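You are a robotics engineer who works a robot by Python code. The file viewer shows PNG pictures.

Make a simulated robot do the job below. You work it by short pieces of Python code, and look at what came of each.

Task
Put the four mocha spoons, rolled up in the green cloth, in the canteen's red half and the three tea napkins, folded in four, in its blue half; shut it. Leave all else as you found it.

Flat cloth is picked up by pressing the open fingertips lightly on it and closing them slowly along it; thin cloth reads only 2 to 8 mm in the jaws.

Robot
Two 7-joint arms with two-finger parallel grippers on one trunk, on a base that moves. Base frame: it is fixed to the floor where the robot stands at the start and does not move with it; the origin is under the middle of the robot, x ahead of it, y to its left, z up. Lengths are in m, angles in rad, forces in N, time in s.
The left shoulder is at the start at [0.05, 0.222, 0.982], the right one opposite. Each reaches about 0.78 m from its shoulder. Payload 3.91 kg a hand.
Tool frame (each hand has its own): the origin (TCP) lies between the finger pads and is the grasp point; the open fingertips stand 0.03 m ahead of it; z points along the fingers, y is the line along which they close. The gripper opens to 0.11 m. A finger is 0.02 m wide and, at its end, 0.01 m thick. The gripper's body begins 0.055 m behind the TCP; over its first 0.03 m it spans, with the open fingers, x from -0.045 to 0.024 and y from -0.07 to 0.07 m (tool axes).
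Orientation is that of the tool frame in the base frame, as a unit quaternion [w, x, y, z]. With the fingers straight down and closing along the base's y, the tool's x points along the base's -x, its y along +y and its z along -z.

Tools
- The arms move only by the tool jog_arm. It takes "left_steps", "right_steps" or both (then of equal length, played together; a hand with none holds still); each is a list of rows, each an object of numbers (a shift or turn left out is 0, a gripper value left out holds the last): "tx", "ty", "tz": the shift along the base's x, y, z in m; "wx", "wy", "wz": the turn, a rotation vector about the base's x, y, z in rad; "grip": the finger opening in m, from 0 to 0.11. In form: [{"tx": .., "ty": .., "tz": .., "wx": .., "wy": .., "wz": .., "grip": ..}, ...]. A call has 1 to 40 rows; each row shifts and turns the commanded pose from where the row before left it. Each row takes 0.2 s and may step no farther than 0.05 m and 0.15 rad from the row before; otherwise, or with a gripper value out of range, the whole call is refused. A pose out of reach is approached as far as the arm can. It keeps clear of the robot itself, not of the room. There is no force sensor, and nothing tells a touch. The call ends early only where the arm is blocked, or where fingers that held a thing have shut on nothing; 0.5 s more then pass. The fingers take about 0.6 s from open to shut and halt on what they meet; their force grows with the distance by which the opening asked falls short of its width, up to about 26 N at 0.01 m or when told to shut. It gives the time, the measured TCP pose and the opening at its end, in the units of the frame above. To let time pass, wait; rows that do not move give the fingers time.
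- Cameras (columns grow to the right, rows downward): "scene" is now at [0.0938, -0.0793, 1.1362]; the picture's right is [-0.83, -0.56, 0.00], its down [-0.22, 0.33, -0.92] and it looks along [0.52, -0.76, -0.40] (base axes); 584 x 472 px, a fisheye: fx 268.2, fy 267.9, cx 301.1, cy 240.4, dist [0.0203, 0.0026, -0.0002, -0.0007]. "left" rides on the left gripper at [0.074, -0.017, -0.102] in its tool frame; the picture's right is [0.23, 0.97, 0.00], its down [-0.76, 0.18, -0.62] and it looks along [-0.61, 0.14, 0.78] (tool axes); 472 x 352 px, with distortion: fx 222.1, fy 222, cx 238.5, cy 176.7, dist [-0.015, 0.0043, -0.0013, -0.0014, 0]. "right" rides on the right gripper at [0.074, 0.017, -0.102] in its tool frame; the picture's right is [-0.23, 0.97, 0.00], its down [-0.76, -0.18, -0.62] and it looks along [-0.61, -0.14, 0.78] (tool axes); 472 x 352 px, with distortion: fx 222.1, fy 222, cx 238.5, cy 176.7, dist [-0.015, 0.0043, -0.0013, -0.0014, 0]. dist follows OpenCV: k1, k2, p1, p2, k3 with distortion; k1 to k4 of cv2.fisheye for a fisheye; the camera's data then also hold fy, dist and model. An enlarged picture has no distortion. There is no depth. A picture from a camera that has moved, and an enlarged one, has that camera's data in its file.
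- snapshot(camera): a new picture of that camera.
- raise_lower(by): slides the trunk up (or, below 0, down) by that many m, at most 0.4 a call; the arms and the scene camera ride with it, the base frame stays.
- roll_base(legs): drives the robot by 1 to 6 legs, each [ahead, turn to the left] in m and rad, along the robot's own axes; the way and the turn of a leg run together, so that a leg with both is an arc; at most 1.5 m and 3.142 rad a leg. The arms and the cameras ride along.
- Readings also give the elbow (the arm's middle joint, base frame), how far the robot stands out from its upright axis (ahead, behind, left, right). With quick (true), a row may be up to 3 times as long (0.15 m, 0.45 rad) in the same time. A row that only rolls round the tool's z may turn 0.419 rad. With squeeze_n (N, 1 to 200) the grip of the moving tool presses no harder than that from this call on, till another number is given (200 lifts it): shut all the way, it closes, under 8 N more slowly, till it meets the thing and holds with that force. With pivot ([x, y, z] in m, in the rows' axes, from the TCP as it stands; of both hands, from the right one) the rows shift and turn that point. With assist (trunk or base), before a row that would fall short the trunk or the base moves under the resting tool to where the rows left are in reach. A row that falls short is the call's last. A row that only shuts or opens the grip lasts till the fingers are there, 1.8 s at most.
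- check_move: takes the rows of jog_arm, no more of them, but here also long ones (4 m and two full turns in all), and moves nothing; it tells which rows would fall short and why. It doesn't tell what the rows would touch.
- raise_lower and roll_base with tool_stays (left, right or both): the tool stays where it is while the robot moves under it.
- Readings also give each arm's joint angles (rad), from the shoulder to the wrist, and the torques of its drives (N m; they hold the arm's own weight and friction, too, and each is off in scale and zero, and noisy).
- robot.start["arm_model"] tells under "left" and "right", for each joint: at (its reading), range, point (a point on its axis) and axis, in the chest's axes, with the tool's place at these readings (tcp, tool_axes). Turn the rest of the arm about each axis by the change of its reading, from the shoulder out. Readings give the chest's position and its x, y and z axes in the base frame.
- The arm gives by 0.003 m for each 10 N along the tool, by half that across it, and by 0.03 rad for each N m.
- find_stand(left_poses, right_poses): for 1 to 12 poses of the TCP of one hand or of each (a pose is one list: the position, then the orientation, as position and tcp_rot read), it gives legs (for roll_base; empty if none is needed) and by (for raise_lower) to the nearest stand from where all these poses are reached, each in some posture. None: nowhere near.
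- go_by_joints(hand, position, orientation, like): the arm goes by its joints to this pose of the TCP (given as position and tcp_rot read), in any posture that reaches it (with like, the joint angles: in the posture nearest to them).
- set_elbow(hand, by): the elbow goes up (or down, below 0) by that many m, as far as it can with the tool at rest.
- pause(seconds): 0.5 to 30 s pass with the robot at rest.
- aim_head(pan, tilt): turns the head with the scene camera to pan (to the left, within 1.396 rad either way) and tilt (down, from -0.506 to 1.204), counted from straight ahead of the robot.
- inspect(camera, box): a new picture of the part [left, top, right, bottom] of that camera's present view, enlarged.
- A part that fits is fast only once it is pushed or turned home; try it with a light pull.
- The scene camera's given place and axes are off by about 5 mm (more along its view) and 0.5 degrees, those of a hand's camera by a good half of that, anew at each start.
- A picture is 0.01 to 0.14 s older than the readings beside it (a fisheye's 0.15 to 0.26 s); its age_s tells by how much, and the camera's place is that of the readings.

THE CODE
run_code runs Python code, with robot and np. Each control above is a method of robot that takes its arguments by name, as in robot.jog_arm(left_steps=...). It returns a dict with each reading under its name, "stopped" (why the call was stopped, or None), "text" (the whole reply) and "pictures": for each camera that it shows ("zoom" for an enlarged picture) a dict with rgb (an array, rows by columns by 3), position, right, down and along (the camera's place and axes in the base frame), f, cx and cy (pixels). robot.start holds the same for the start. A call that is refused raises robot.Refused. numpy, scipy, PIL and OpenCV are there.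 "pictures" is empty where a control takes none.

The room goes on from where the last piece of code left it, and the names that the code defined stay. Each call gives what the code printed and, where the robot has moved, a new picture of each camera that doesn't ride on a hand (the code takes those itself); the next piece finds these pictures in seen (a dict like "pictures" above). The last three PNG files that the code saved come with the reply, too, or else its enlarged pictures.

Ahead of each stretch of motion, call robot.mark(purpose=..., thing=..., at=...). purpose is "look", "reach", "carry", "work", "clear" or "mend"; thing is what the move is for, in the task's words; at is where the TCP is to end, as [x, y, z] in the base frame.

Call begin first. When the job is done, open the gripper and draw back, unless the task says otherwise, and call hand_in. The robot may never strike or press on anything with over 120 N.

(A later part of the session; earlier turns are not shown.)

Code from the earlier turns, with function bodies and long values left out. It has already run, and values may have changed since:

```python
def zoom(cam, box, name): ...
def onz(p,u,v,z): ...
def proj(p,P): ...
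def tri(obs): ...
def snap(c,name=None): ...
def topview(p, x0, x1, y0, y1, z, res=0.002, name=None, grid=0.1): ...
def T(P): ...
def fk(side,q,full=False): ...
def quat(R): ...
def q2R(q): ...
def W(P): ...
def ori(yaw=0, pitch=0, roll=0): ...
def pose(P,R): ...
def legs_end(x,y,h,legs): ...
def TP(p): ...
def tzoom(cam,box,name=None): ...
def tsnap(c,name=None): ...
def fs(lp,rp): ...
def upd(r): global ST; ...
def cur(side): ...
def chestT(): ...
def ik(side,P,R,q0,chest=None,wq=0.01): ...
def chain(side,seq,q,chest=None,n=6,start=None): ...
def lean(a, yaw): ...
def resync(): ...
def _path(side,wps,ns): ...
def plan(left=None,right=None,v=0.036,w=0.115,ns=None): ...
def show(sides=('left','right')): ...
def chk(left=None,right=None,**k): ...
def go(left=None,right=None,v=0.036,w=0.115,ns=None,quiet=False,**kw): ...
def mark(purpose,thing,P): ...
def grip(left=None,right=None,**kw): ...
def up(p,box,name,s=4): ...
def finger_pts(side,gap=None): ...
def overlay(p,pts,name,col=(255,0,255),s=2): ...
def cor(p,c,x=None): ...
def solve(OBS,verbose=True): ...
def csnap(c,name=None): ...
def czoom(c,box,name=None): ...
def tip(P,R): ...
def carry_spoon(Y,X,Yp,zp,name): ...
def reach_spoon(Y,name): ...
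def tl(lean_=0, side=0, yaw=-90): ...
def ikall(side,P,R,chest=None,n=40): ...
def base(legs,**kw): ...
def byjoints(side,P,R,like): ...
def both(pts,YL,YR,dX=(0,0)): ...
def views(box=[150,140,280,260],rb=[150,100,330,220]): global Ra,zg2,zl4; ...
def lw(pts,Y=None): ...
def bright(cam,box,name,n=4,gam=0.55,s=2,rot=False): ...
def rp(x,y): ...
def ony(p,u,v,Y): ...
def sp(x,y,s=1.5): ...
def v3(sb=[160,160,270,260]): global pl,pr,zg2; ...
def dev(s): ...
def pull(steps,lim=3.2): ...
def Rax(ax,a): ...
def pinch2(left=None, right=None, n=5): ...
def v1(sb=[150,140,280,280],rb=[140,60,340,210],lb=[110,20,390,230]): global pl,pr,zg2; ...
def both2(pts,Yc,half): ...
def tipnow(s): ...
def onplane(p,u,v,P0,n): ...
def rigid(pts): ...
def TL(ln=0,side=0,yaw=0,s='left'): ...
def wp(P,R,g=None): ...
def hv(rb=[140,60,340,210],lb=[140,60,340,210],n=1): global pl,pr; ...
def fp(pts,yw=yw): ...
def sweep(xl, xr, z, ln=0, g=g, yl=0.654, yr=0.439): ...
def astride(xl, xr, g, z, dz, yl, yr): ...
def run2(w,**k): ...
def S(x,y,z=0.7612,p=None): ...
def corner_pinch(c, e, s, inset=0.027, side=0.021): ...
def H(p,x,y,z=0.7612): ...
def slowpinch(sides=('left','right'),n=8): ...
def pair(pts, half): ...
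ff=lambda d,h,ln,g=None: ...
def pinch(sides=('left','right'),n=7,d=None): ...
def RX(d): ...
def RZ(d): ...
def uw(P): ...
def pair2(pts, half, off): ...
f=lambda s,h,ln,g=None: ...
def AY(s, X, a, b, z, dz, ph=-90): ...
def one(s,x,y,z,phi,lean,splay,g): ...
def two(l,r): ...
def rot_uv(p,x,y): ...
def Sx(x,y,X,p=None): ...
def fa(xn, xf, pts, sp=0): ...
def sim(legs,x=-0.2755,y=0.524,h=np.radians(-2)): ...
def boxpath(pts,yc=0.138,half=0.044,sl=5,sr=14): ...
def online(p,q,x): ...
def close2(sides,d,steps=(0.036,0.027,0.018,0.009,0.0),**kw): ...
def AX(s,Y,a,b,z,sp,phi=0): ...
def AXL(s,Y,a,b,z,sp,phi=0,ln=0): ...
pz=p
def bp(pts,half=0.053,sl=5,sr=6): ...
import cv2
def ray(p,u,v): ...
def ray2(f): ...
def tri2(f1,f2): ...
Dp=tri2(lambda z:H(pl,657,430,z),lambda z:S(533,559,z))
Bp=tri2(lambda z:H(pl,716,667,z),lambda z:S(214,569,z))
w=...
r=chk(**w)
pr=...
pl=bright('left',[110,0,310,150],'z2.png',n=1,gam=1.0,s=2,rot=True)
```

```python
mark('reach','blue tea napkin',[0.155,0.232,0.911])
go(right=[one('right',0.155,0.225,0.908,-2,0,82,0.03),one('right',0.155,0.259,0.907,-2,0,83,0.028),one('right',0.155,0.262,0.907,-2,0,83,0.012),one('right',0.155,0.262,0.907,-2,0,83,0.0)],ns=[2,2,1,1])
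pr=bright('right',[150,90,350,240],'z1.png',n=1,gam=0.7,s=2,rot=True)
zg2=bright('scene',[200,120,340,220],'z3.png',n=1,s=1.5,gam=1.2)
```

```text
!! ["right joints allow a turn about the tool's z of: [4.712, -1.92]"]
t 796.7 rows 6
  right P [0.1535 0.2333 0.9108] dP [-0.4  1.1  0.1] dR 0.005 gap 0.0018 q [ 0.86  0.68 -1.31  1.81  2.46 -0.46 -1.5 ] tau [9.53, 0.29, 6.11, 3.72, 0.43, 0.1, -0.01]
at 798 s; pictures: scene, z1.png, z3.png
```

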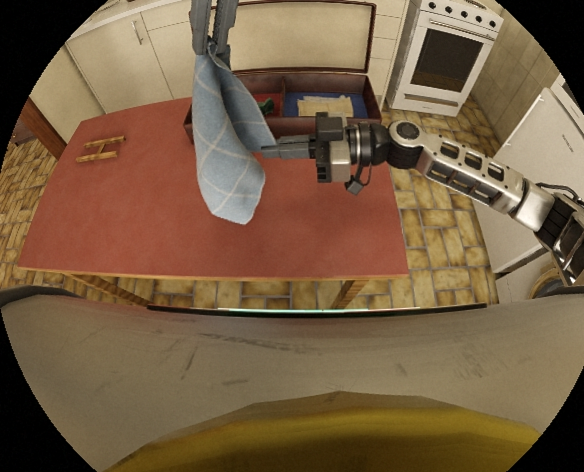

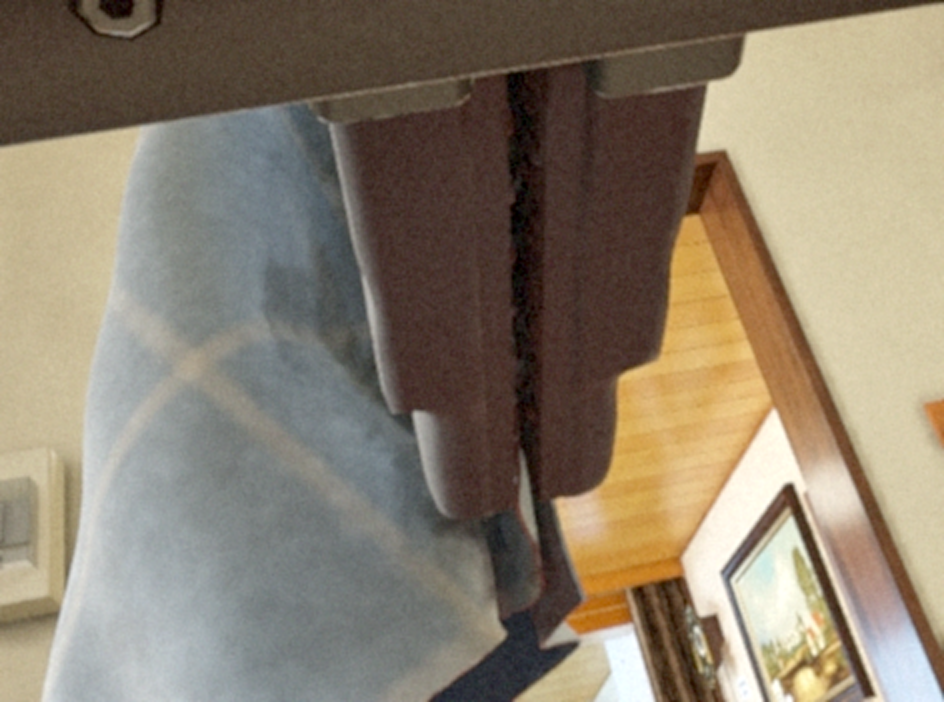

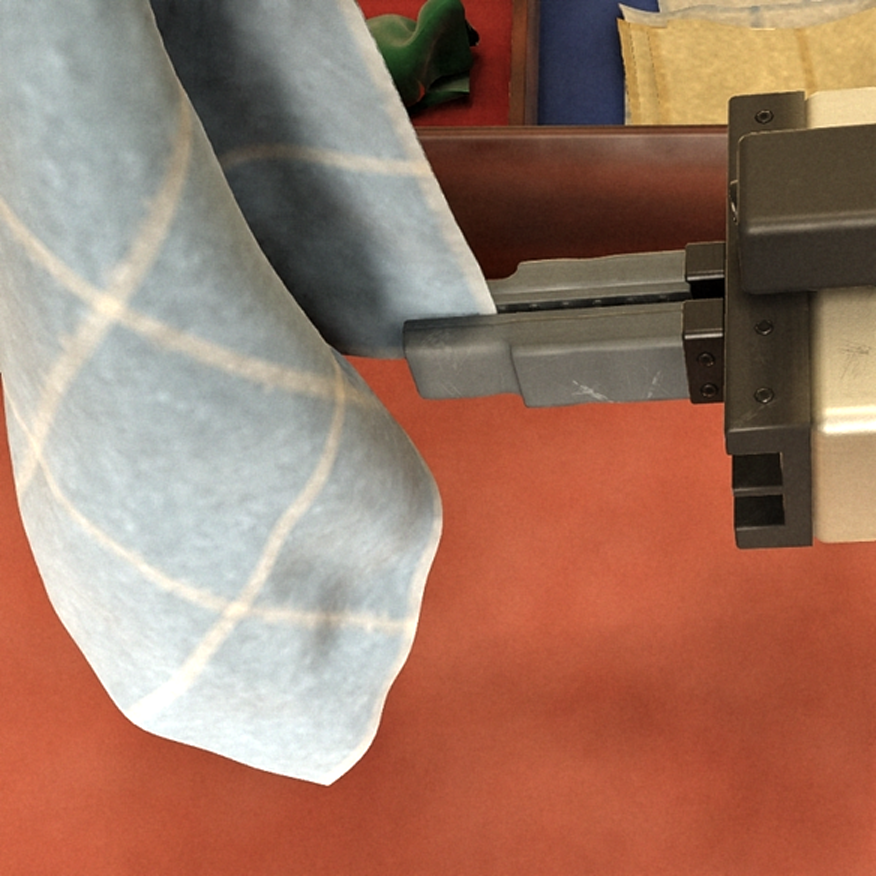

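```python
mark('work','blue tea napkin',[0.14,0.34,1.05])
w=two([(0.165,0.32,1.105,128,10,5,0),(0.215,0.345,1.075,140,3,0,0),(0.243,0.35,1.03,150,0,0,0)],
      [(0.105,0.25,0.95,-30,0,58,0),(0.06,0.29,1.0,-65,-8,28,0),(0.04,0.35,1.022,-90,-20,5,0)])
r=chk(**w); print(r['text'][:400])
if 'every row' in r['text']:
    go(**w,v=0.028)
    robot.pause(seconds=0.6)
    hv([20,0,452,340],[20,0,452,340])
    zg2=bright('scene',[90,20,400,300],'z3.png',n=1,s=1.5,gam=1.2)
```

```text
18 rows: every row is in reach
every row is in reach
  !! ["left joints allow a turn about the tool's z of: [4.887, -1.222]", "right joints allow a turn about the tool's z of: [1.047, -4.887]"]
t 803.0 rows 18
  left P [0.2416 0.3503 1.0598] dP [-1.4  0.3 -0.2] dR 0.004 gap 0.0091 q [ 2.1   0.56 -1.93  1.51  2.02 -1.55  1.92] tau [19.24, -0.4, 3.51, -2.84, -0.5, 0.58, 0.06]
  right P [0.0371 0.3402 1.0502] dP [-0.2  0.5  0.1] dR 0.004 gap 0.0018 q [ 1.49 -0.12 -1.15  1.85  1.4  -1.71  1.91] tau [8.88, -1.11, 6.28, 1.31, 0.18, 0.6, 0.0]
at 804 s; pictures: scene, z1.png, z2.png, z3.png
```

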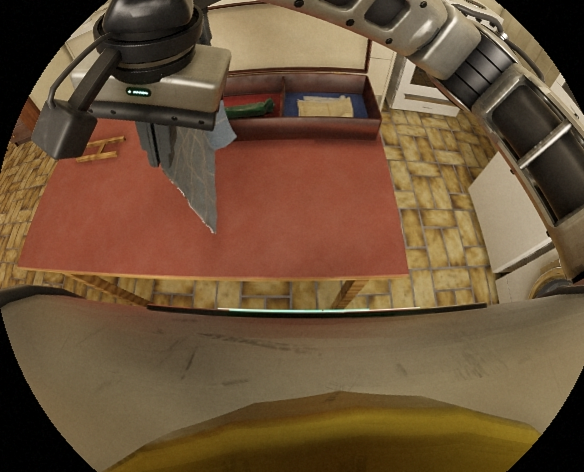

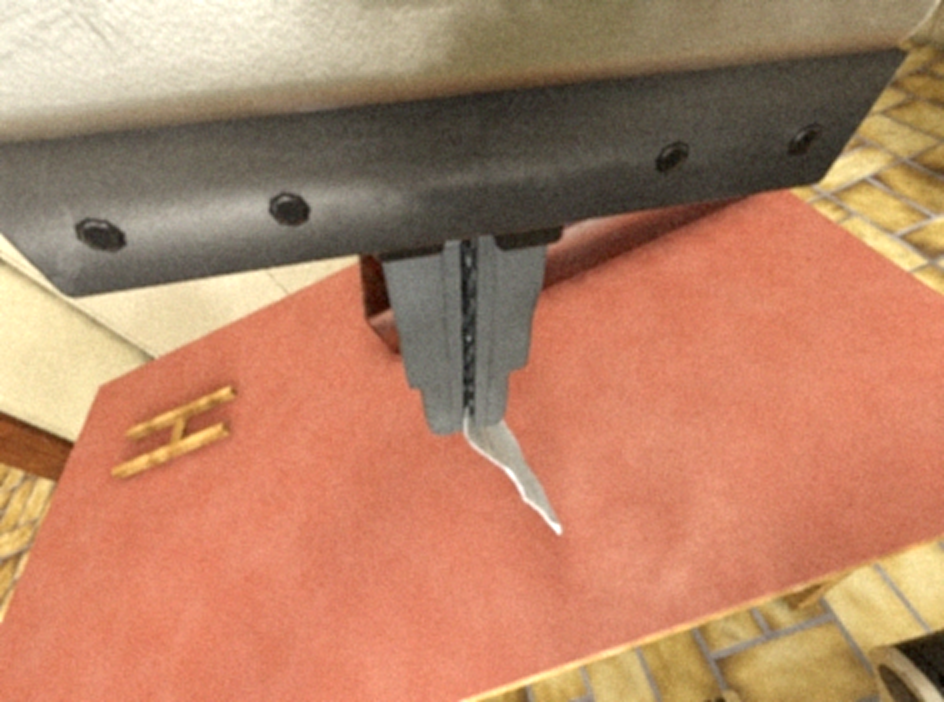

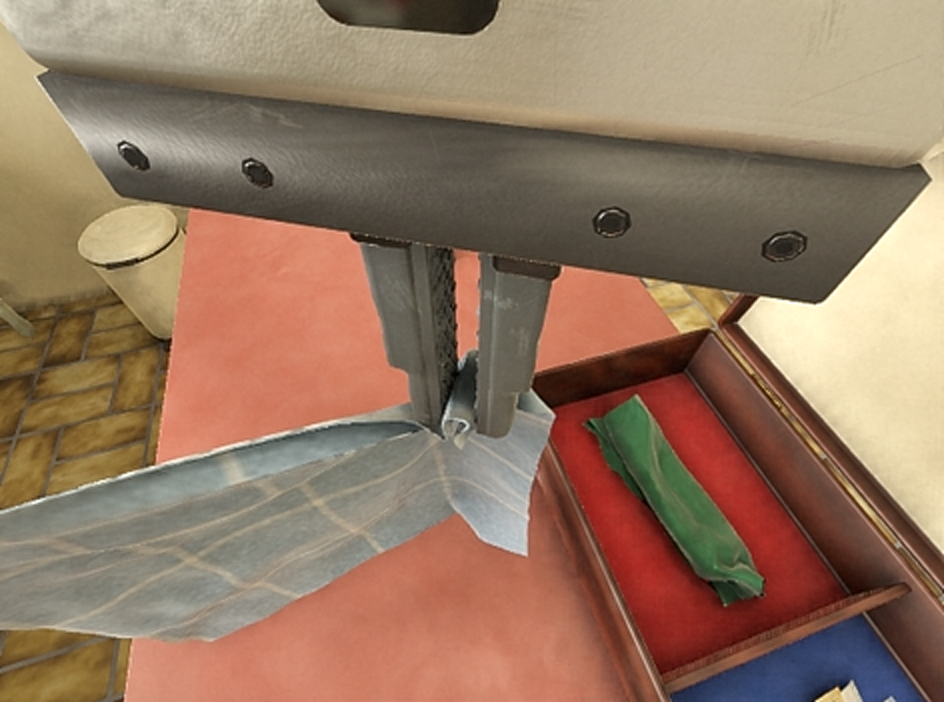

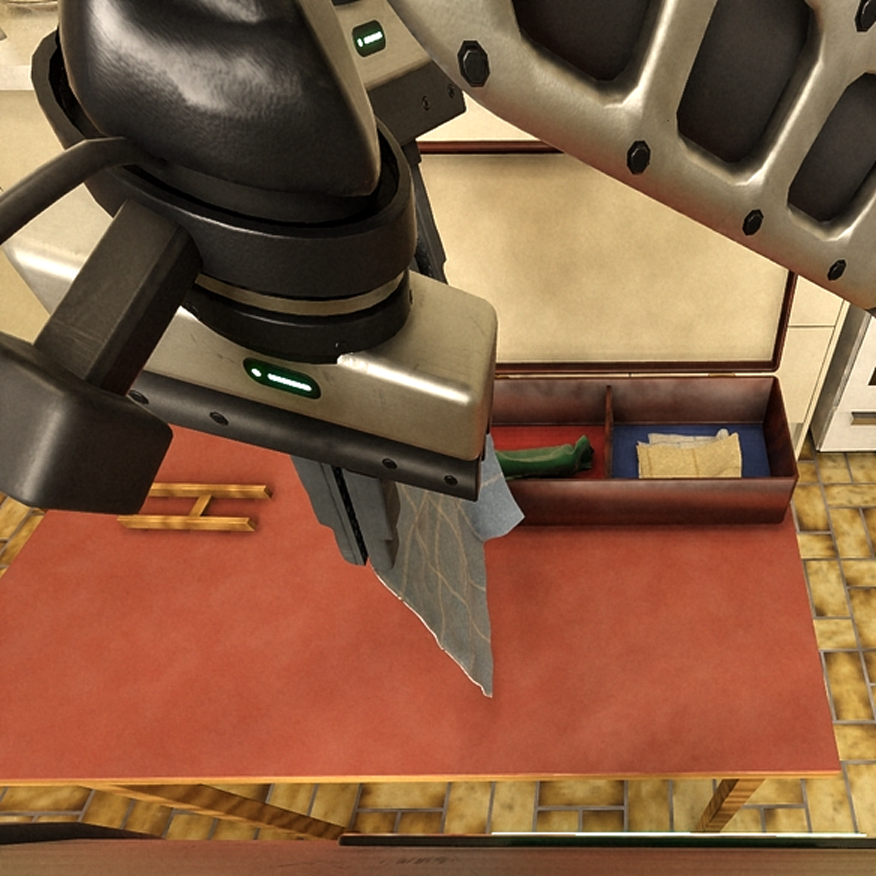

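```python
w=two([(0.245,0.378,1.022,172,0,-42,0)],[(0.038,0.378,1.016,-90,-25,4,0)])
r=chk(**w); print(r['text'][:400])
if 'every row' in r['text']:
    go(**w)
    hv([20,0,452,340],[20,0,452,340])
    zg2=bright('scene',[90,20,400,300],'z3.png',n=1,s=1.5,gam=1.2)
```

```text
8 rows: every row is in reach
every row is in reach
  !! ["left joints allow a turn about the tool's z of: [5.061, -1.396]", "right joints allow a turn about the tool's z of: [1.222, -4.887]"]
t 806.2 rows 8
  left P [0.2473 0.3981 1.0443] dP [-0.5  0.2  0. ] dR 0.006 gap 0.0088 q [ 1.85  0.92 -1.78  1.42  2.43 -1.36  1.86] tau [18.33, -1.68, 4.89, -1.5, 0.56, 0.35, 0.03]
  right P [0.0359 0.366  1.043 ] dP [-0.   0.7 -0.1] dR 0.005 gap 0.0018 q [ 1.45 -0.15 -1.17  1.83  1.33 -1.62  1.9 ] tau [8.95, -1.97, 6.17, 0.73, 0.01, 0.58, -0.01]
at 807 s; pictures: scene, z1.png, z2.png, z3.png
```

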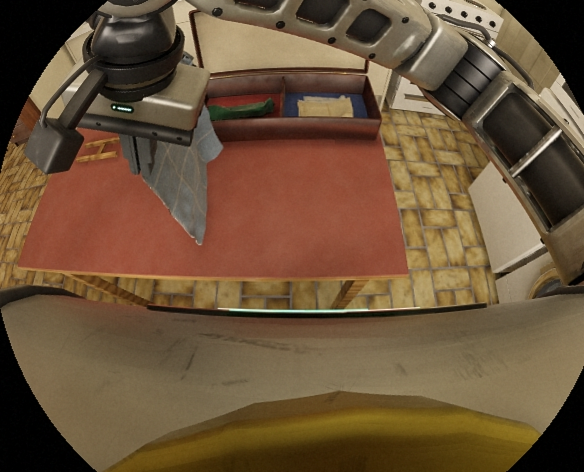

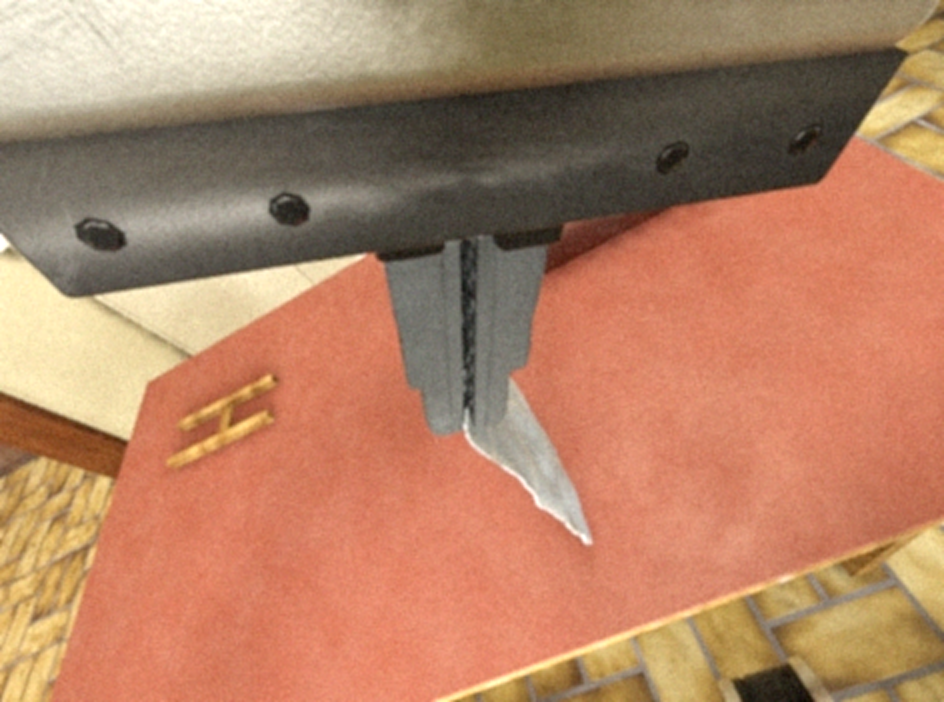

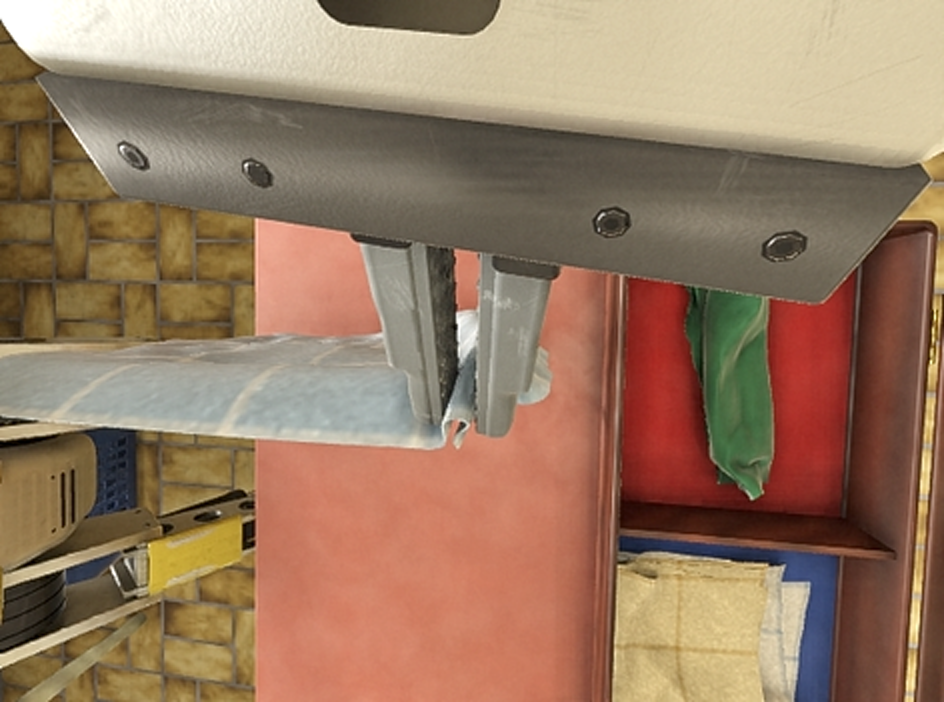

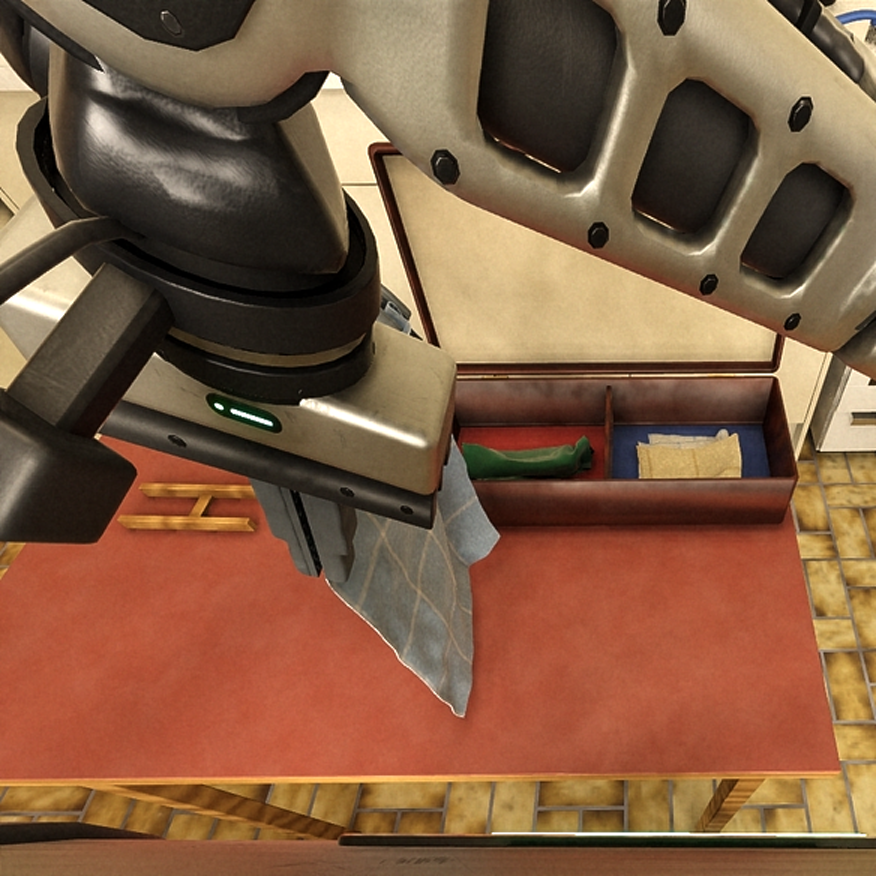

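```python
mark('work','blue tea napkin',[0.14,0.11,0.80])
yz=[(0.352,0.997),(0.305,0.972),(0.22,0.888),(0.158,0.822),(0.127,0.79),(0.112,0.776)]
l=[(0.246,y,z+dz,ph,0,sp,0) for (y,z),dz,ph,sp in zip(yz,(0.006,0.006,0.004,0,-0.004,-0.008),(175,178,180,180,180,180),(-42,-40,-30,-16,-6,0))]
r_=[(0.038,y,z,-90,ln,3,0) for (y,z),ln in zip(yz,(-25,-26,-28,-31,-34,-35))]
w=two(l,r_)
r=chk(**w); print(r['text'][:400])
if 'every row' in r['text']:
    go(**w,v=0.026)
    hv([60,20,420,340],[60,20,420,340])
    zg2=bright('scene',[170,110,410,300],'z3.png',n=1,s=1.5,gam=1.2)
```

```text
13 rows: every row is in reach
every row is in reach
  !! ["left joints allow a turn about the tool's z of: [5.585, -0.349]", "right joints allow a turn about the tool's z of: [1.92, -4.887]"]
t 811.0 rows 17
  left P [0.2452 0.1124 0.7978] dP [-0.8  0.4 -0.2] dR 0.008 gap 0.0091 q [ 1.54 -0.24 -2.14  0.87  1.93 -1.13  2.62] tau [21.16, 0.68, 2.49, -2.71, -0.59, 0.36, 0.04]
  right P [0.0362 0.0948 0.7996] dP [-0.2 -0.  -0.9] dR 0.007 gap 0.0018 q [ 0.71  1.06 -1.34  2.3   1.1  -0.86  1.16] tau [5.09, 3.2, 3.55, 4.69, 0.71, 0.39, -0.05]
at 811 s; pictures: scene, z1.png, z2.png, z3.png
```

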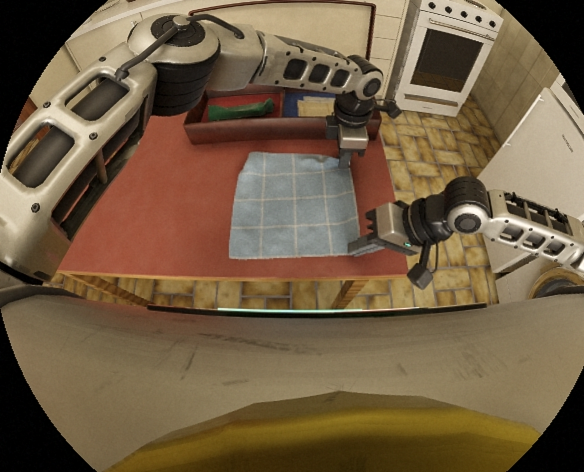

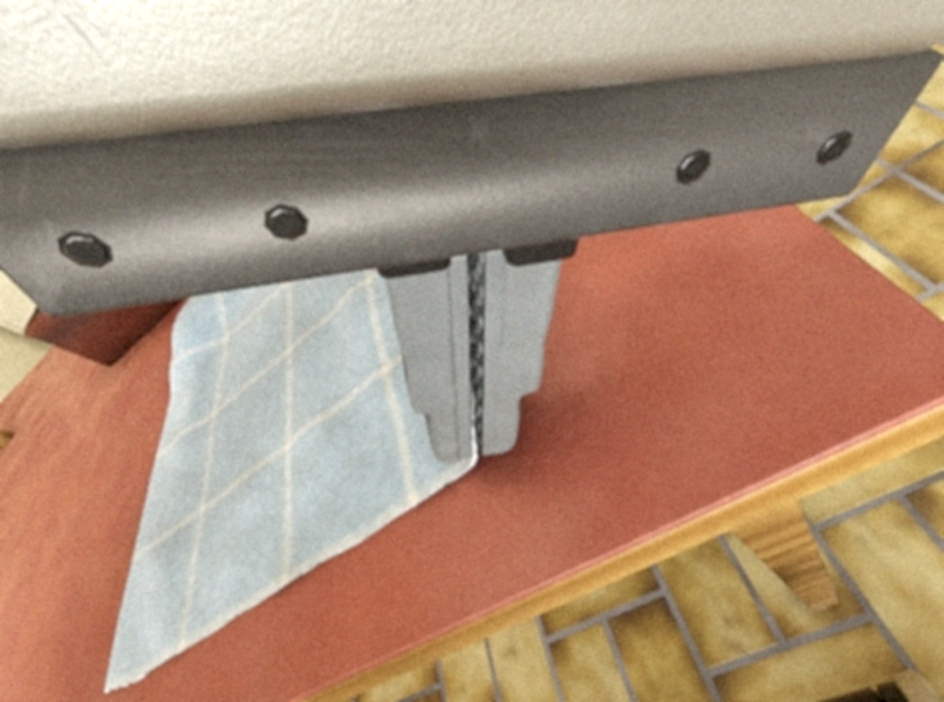

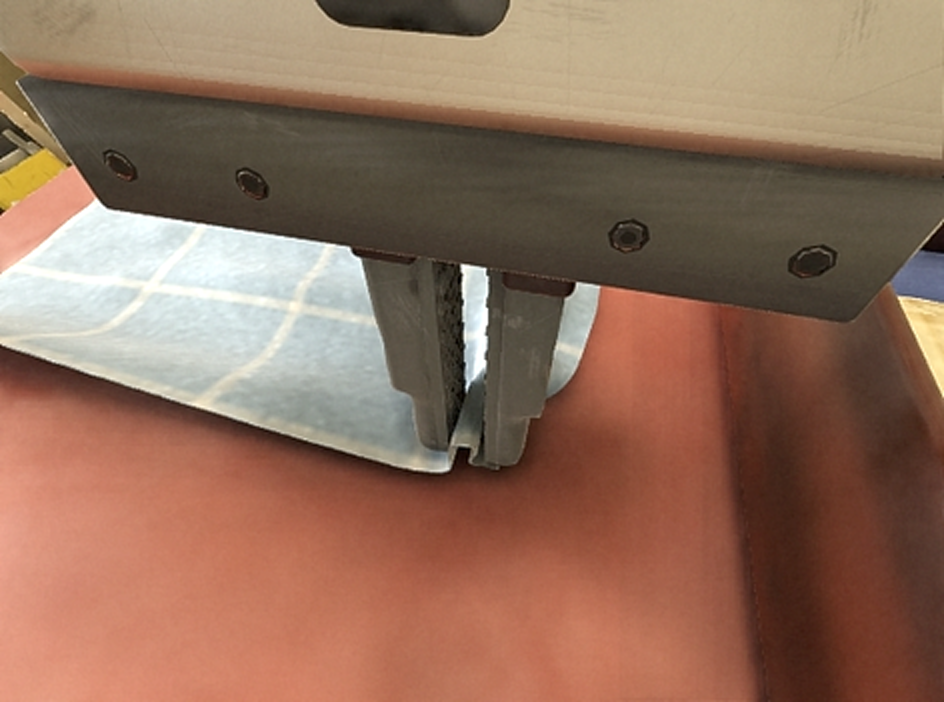

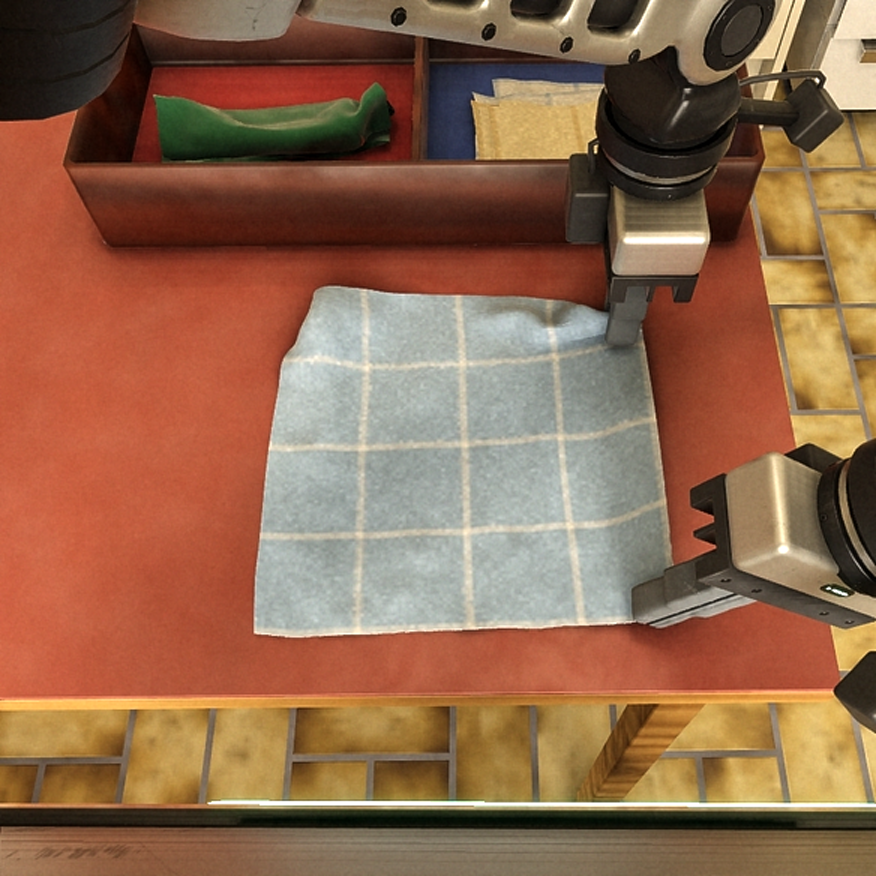

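```python
a=S(470,627); b=S(459,295); print(a,b,S(465,442))
mark('clear','blue tea napkin',[0.15,0.225,0.81])
x0=0.2415
L=[one('left',0.246,0.112,0.763,180,0,0,0),one('left',0.246,0.112,0.7608,180,0,0,0)]+[one('left',x0+g/2,0.112,0.7606,180,0,0,g) for g in (0.018,0.027,0.036,0.044)]+[one('left',0.262,0.115,0.785,175,0,0,0.045)]
R=[one('right',0.038,y,z,-90,ln,3,g) for y,z,ln,g in [(0.112,0.775,-35,0),(0.111,0.7745,-35,0),(0.109,0.7745,-33,0.013),(0.102,0.774,-30,0.018),(0.09,0.775,-25,0.02),(0.078,0.782,-19,0.022),(0.08,0.805,-10,0.03)]]
w2=two([(0.265,0.17,0.81,130,0,0,0.046),(b[0]-0.014,b[1],0.785,90,0,0,0.046)],[(0.04,0.15,0.812,-90,-3,1,0.042),(a[0]+0.014,a[1],0.785,-90,0,0,0.046)])
r=chk(left=L+w2['left'],right=R+w2['right']); print(r['text'][:300])
if 'every row' in r['text']:
    go(left=L,right=R,ns=[1,1,1,1,1,1,2],quiet=True)
    mark('reach','blue tea napkin',[0.155,0.225,0.79])
    go(**w2)
    hv([80,20,400,300],[80,20,400,300])
```

```text
[0.0299 0.2121 0.7612] [0.2776 0.2209 0.7612] [0.1563 0.2159 0.7612]
22 rows: every row is in reach
every row is in reach
  !! ["left joints allow a turn about the tool's z of: [5.411, -0.524]", "right joints allow a turn about the tool's z of: [1.92, -4.887]"]
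  !! ["left joints allow a turn about the tool's z of: [4.014, -1.92]", "right joints allow a turn about the tool's z of: [1.396, -4.887]"]
t 816.4 rows 14
  left P [0.2632 0.2215 0.8149] dP [-0.4  0.6 -0.1] dR 0.000 gap 0.0469 q [ 1.57  0.14 -2.01  1.19  1.74 -1.17  1.03] tau [20.93, -0.25, 3.59, -1.39, 0.05, -0.14, 0.04]
  right P [0.0432 0.2125 0.8147] dP [-0.7  0.4 -0.3] dR 0.002 gap 0.0451 q [ 1.02  0.22 -1.5   1.98  1.05 -1.73  1.69] tau [8.57, -1.46, 5.43, 3.33, -0.09, 0.17, -0.02]
at 816 s; pictures: scene, z1.png, z2.png
```

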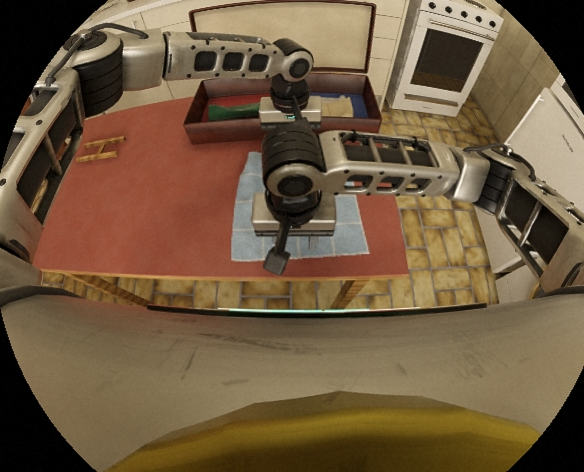

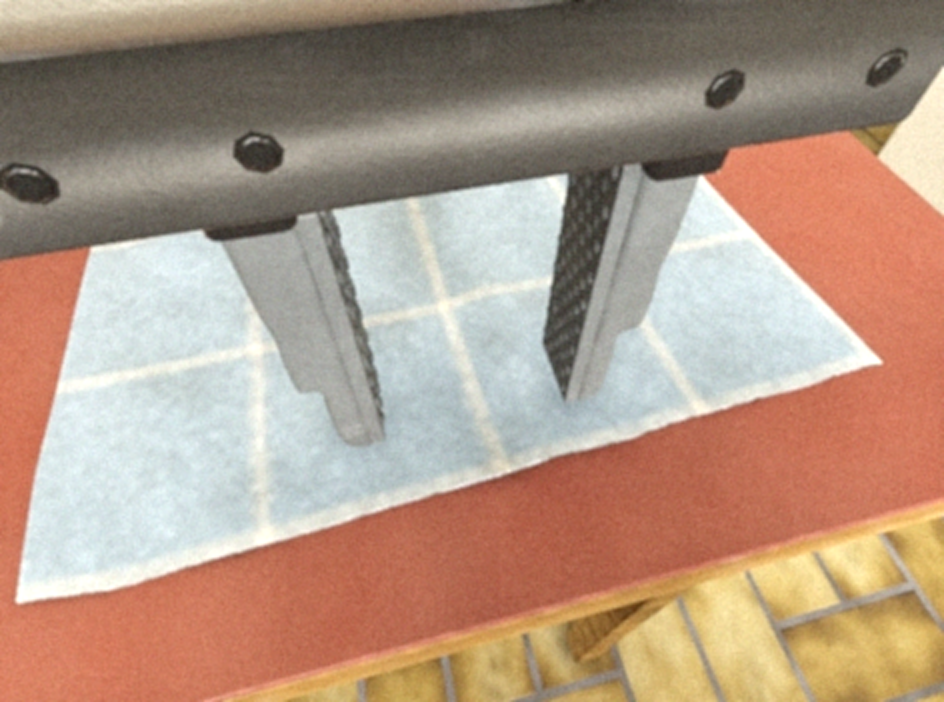

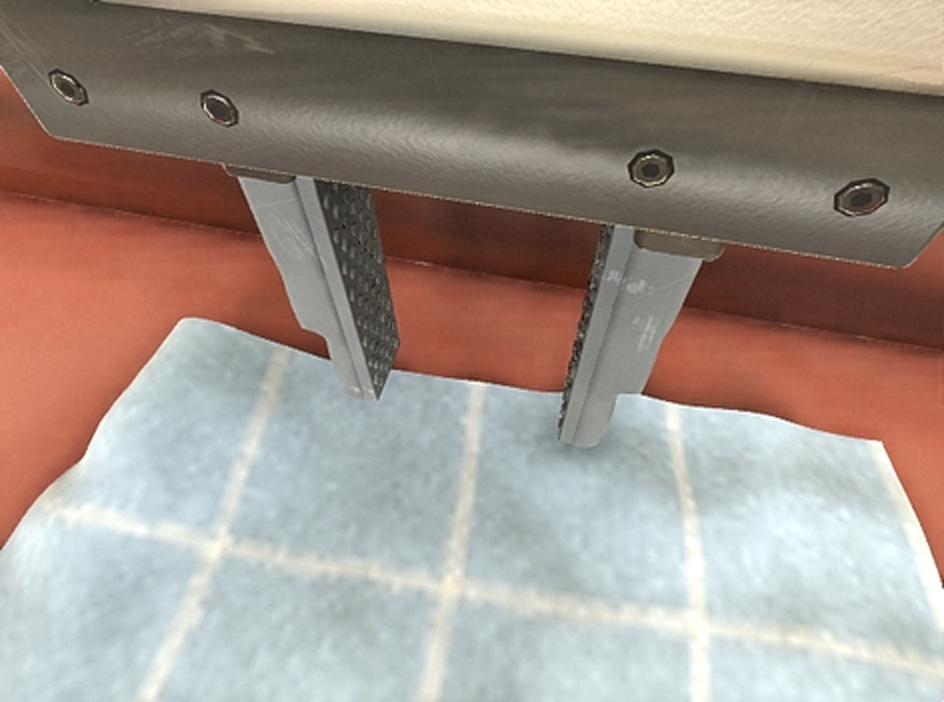

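```python
a0,a1=H(pr,502,474),H(pr,482,414); b0,b1=H(pl,478,382),H(pl,472,440); print(a0,a1,b0,b1,H(pl,451,587))
xn=a0[0]+0.0135; xf=b0[0]-0.0135; yn=online(a0,a1,xn)-0.0004; yf=online(b0,b1,xf)-0.0005
print(xn,yn,xf,yf)
if abs(yn-0.209)<0.008 and abs(yf-0.22)<0.008:
    w=two([(xf,yf,0.765,92,0,0,0.046),(xf,yf,0.7595,92,0,0,0.046)],[(xn,yn,0.765,-88,0,0,0.046),(xn,yn,0.7595,-88,0,0,0.046)])
    go(**w,ns=[2,1],quiet=True)
    mark('work','blue tea napkin',[0.152,0.205,0.79])
    close2(('left','right'),{'left':[0,-0.016,0],'right':[0,-0.010,0]})
    hv([80,20,400,300],[80,20,400,300])
```

```text
[0.0282 0.2071 0.7612] [0.0481 0.2082 0.7612] [0.2803 0.2238 0.7612] [0.2602 0.221  0.7612] [0.2198 0.2168 0.7612]
0.04174301954418083 0.20742196695545198 0.266776676979175 0.22143386414742675
  !! ["left joints allow a turn about the tool's z of: [4.014, -1.92]", "right joints allow a turn about the tool's z of: [1.571, -4.887]"]
  !! ["left joints allow a turn about the tool's z of: [4.014, -1.92]", "right joints allow a turn about the tool's z of: [1.571, -4.887]"]
t 819.1 rows 5
  left P [0.2665 0.2065 0.7911] dP [-0.3  1.1  1.6] dR 0.006 gap 0.0021 q [ 1.52  0.06 -2.03  1.09  1.74 -1.14  1.04] tau [18.74, -0.98, 2.43, -0.52, 0.12, 0.28, -0.06]
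  right P [0.0414 0.1994 0.7913] dP [-0.3  1.9  1.8] dR 0.006 gap 0.0021 q [ 0.99  0.27 -1.54  1.99  1.   -1.68  1.62] tau [8.13, -1.01, 3.55, 2.04, 0.0, -0.24, 0.03]
at 819 s; pictures: scene, z1.png, z2.png
```

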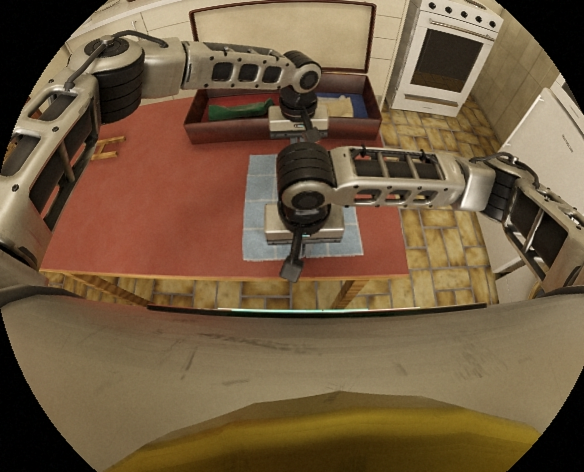

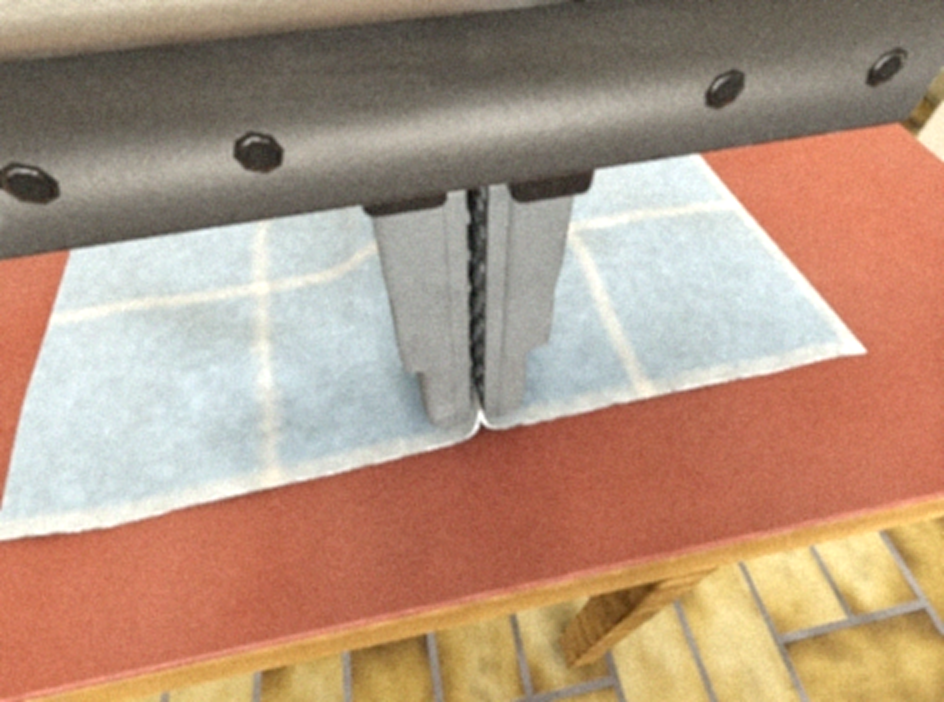

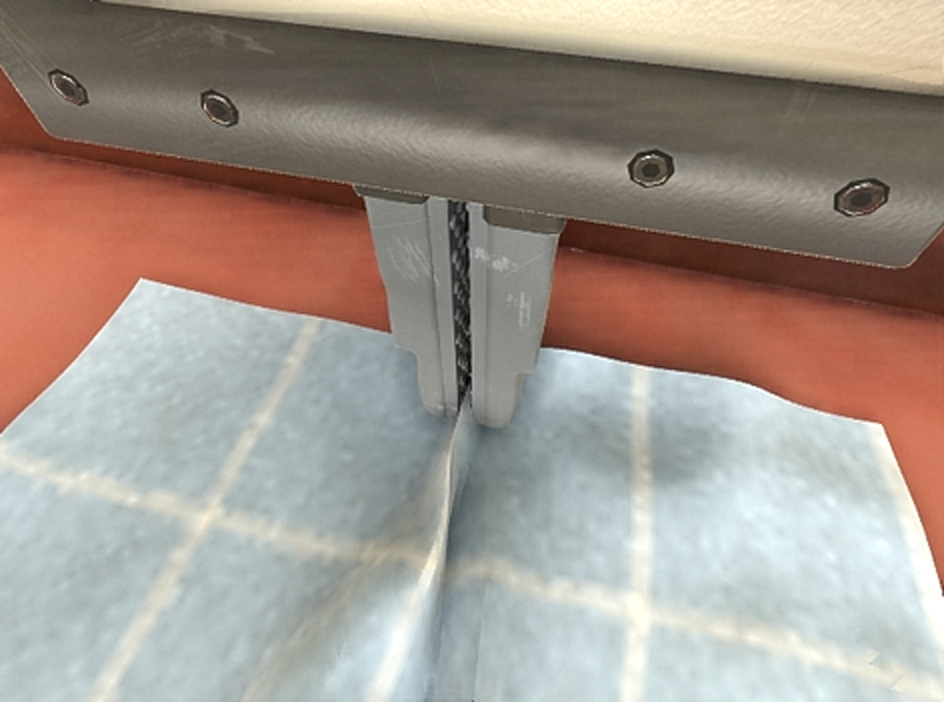

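```python
def fa2(xn,xf,pts,sp=4):
    return two([(xf,y,z,90,-ln,sp,g) for y,z,ln,g in pts],[(xn,y,z,-90,ln,0,g) for y,z,ln,g in pts])
w1=two([(0.2672,0.204,0.785,91,0,0,0),(0.265,0.212,0.84,90,3,2,0)],[(0.041,0.199,0.785,-89,0,0,0),(0.038,0.212,0.84,-90,-3,0,0)])
ptsA=[(0.25,0.882,-10,0),(0.32,0.887,-19,0),(0.372,0.879,-24,0)]
ptsB=[(0.352,0.862,-26,0),(0.322,0.846,-29,0),(0.277,0.811,-33,0),(0.254,0.789,-36,0),(0.242,0.780,-38,0),(0.228,0.777,-38,0)]
xn,xf=0.035,0.2618
wA=fa2(xn,xf,ptsA); wB=fa2(xn,xf,ptsB); print(wB['left'][-1][1][:,2],wB['right'][-1][1][:,2])
slip=fa2(xn,xf,[(0.226,0.7765,-36,0.012),(0.220,0.775,-33,0.018),(0.206,0.775,-28,0.02),(0.192,0.781,-22,0.022),(0.188,0.81,-10,0.03)])
hov=two([(0.235,0.285,0.825,50,0,3,0.04),(0.148,0.33,0.815,0,0,7,0.046)],[(0.085,0.175,0.825,-50,0,3,0.04),(0.148,0.214,0.815,0,0,7,0.046)])
r=chk(**{k:w1[k]+wA[k]+wB[k]+slip[k] for k in w1}); print(r['text'][:300])
if 'every row' in r['text']:
    go(**{k:w1[k]+wA[k] for k in w1},v=0.024)
    hv([40,0,440,340],[40,0,440,340])
```

```text
[ 0.0698  0.6142 -0.7861] [-0.      0.6157 -0.788 ]
22 rows: every row is in reach
every row is in reach
  !! ["left joints allow a turn about the tool's z of: [4.014, -1.92]", "right joints allow a turn about the tool's z of: [1.571, -4.887]"]
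t 822.3 rows 14
  left P [0.2586 0.3606 0.906 ] dP [-1.1  0.8 -0.3] dR 0.004 gap 0.0021 q [ 1.88  0.32 -2.18  1.5   1.66 -1.44  1.08] tau [19.99, -0.33, 3.31, -2.62, -0.39, -0.75, 0.06]
  right P [0.0346 0.3612 0.9055] dP [-0.4  1.5 -0.9] dR 0.007 gap 0.0018 q [ 1.16 -0.06 -1.4   1.84  1.12 -1.45  1.79] tau [9.08, -2.39, 6.15, 2.79, -0.14, 0.55, 0.04]
at 823 s; pictures: scene, z1.png, z2.png
```

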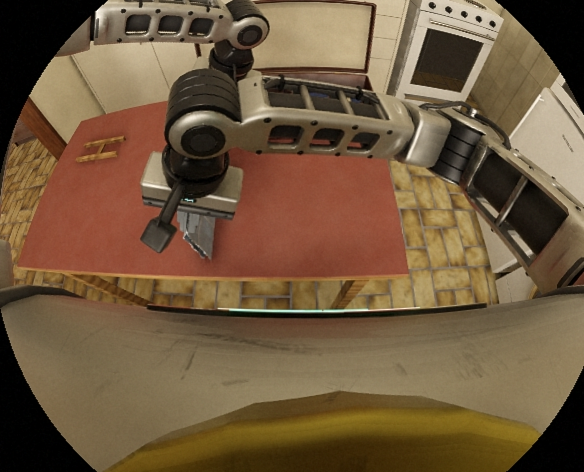

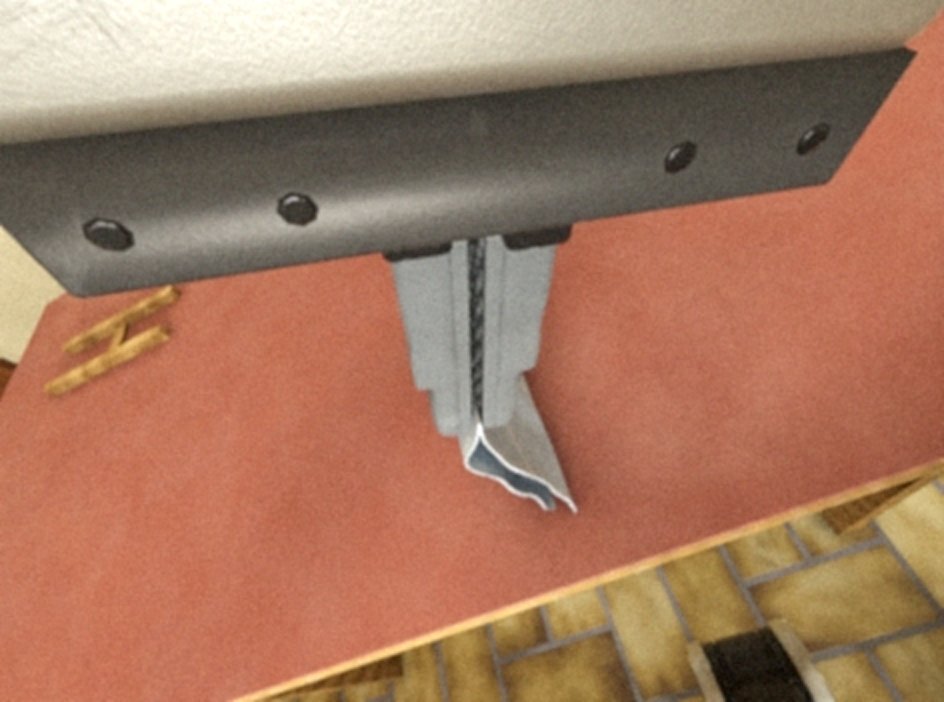

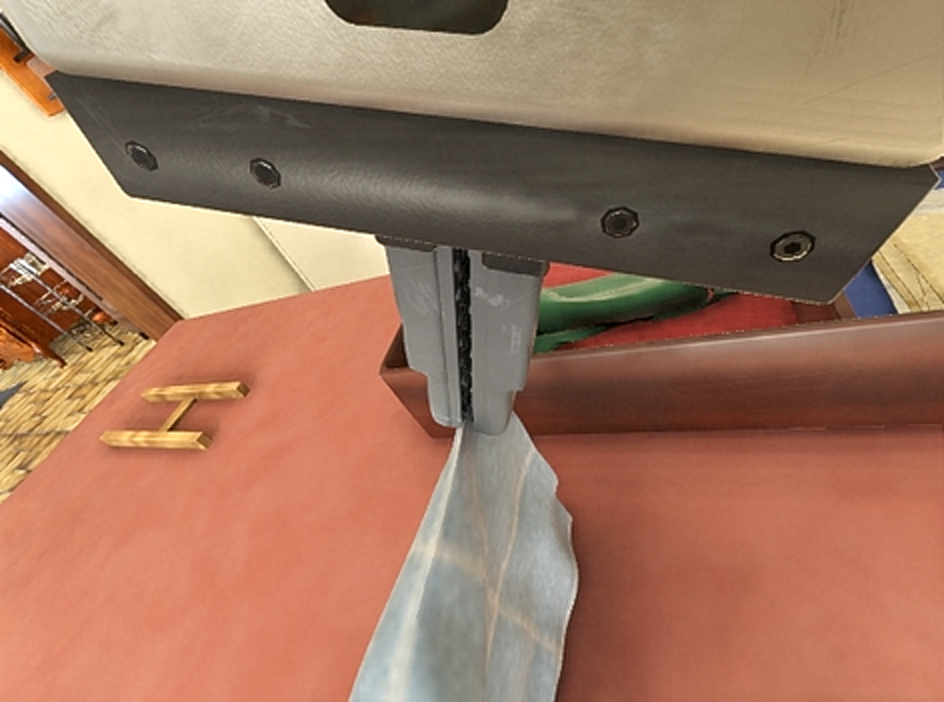

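```python
hov=two([(0.225,0.305,0.825,45,0,4,0.04),(0.17,0.34,0.82,8,0,7,0.045),(0.148,0.332,0.815,0,0,7,0.046)],[(0.085,0.17,0.825,-45,0,4,0.04),(0.135,0.195,0.82,-8,0,7,0.045),(0.148,0.212,0.815,0,0,7,0.046)])
r=chk(**{k:wB[k]+slip[k]+hov[k] for k in wB})
if 'every row' in r['text']:
    mark('work','blue tea napkin',[0.148,0.21,0.80])
    go(**wB,v=0.024)
    mark('clear','blue tea napkin',[0.148,0.272,0.845])
    go(**{k:slip[k]+hov[k] for k in wB})
    hv([60,20,420,290],[60,20,420,290])
    zg2=bright('scene',[150,100,390,290],'z3.png',n=1,s=1.5,gam=1.3)
```

```text
28 rows: every row is in reach
  !! ["left joints allow a turn about the tool's z of: [4.014, -1.92]", "right joints allow a turn about the tool's z of: [2.269, -6.283]"]
t 826.3 rows 11
  left P [0.2585 0.2106 0.8004] dP [-1.2  1.1 -0.2] dR 0.003 gap 0.0021 q [ 1.38 -0.34 -2.1   0.62  1.43 -1.68  1.  ] tau [20.13, -0.92, 1.78, -1.68, -0.32, -0.62, 0.08]
  right P [0.0345 0.211  0.8001] dP [-0.5  1.4 -0.5] dR 0.003 gap 0.0021 q [ 0.84  0.65 -1.49  2.17  0.96 -0.92  1.45] tau [8.01, -0.09, 5.16, 4.01, 0.07, 0.6, 0.07]
  !! ["left joints allow a turn about the tool's z of: [2.618, -3.316]", "right joints allow a turn about the tool's z of: [3.491, -2.793]"]
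t 831.0 rows 21
  left P [0.1463 0.3365 0.8443] dP [-1.7  0.9 -0.5] dR 0.005 gap 0.0458 q [ 1.57  0.78 -1.89  2.    1.48 -1.17 -0.34] tau [15.12, -0.58, 3.72, -0.48, 0.13, 0.1, 0.08]
  right P [0.1475 0.2093 0.8443] dP [-0.5  0.9 -0.5] dR 0.002 gap 0.0451 q [ 1.32  0.3  -1.58  1.73  1.34 -1.4  -0.14] tau [11.7, -0.21, 6.43, 1.86, -0.1, 0.21, 0.03]
at 831 s; pictures: scene, z1.png, z2.png, z3.png
```

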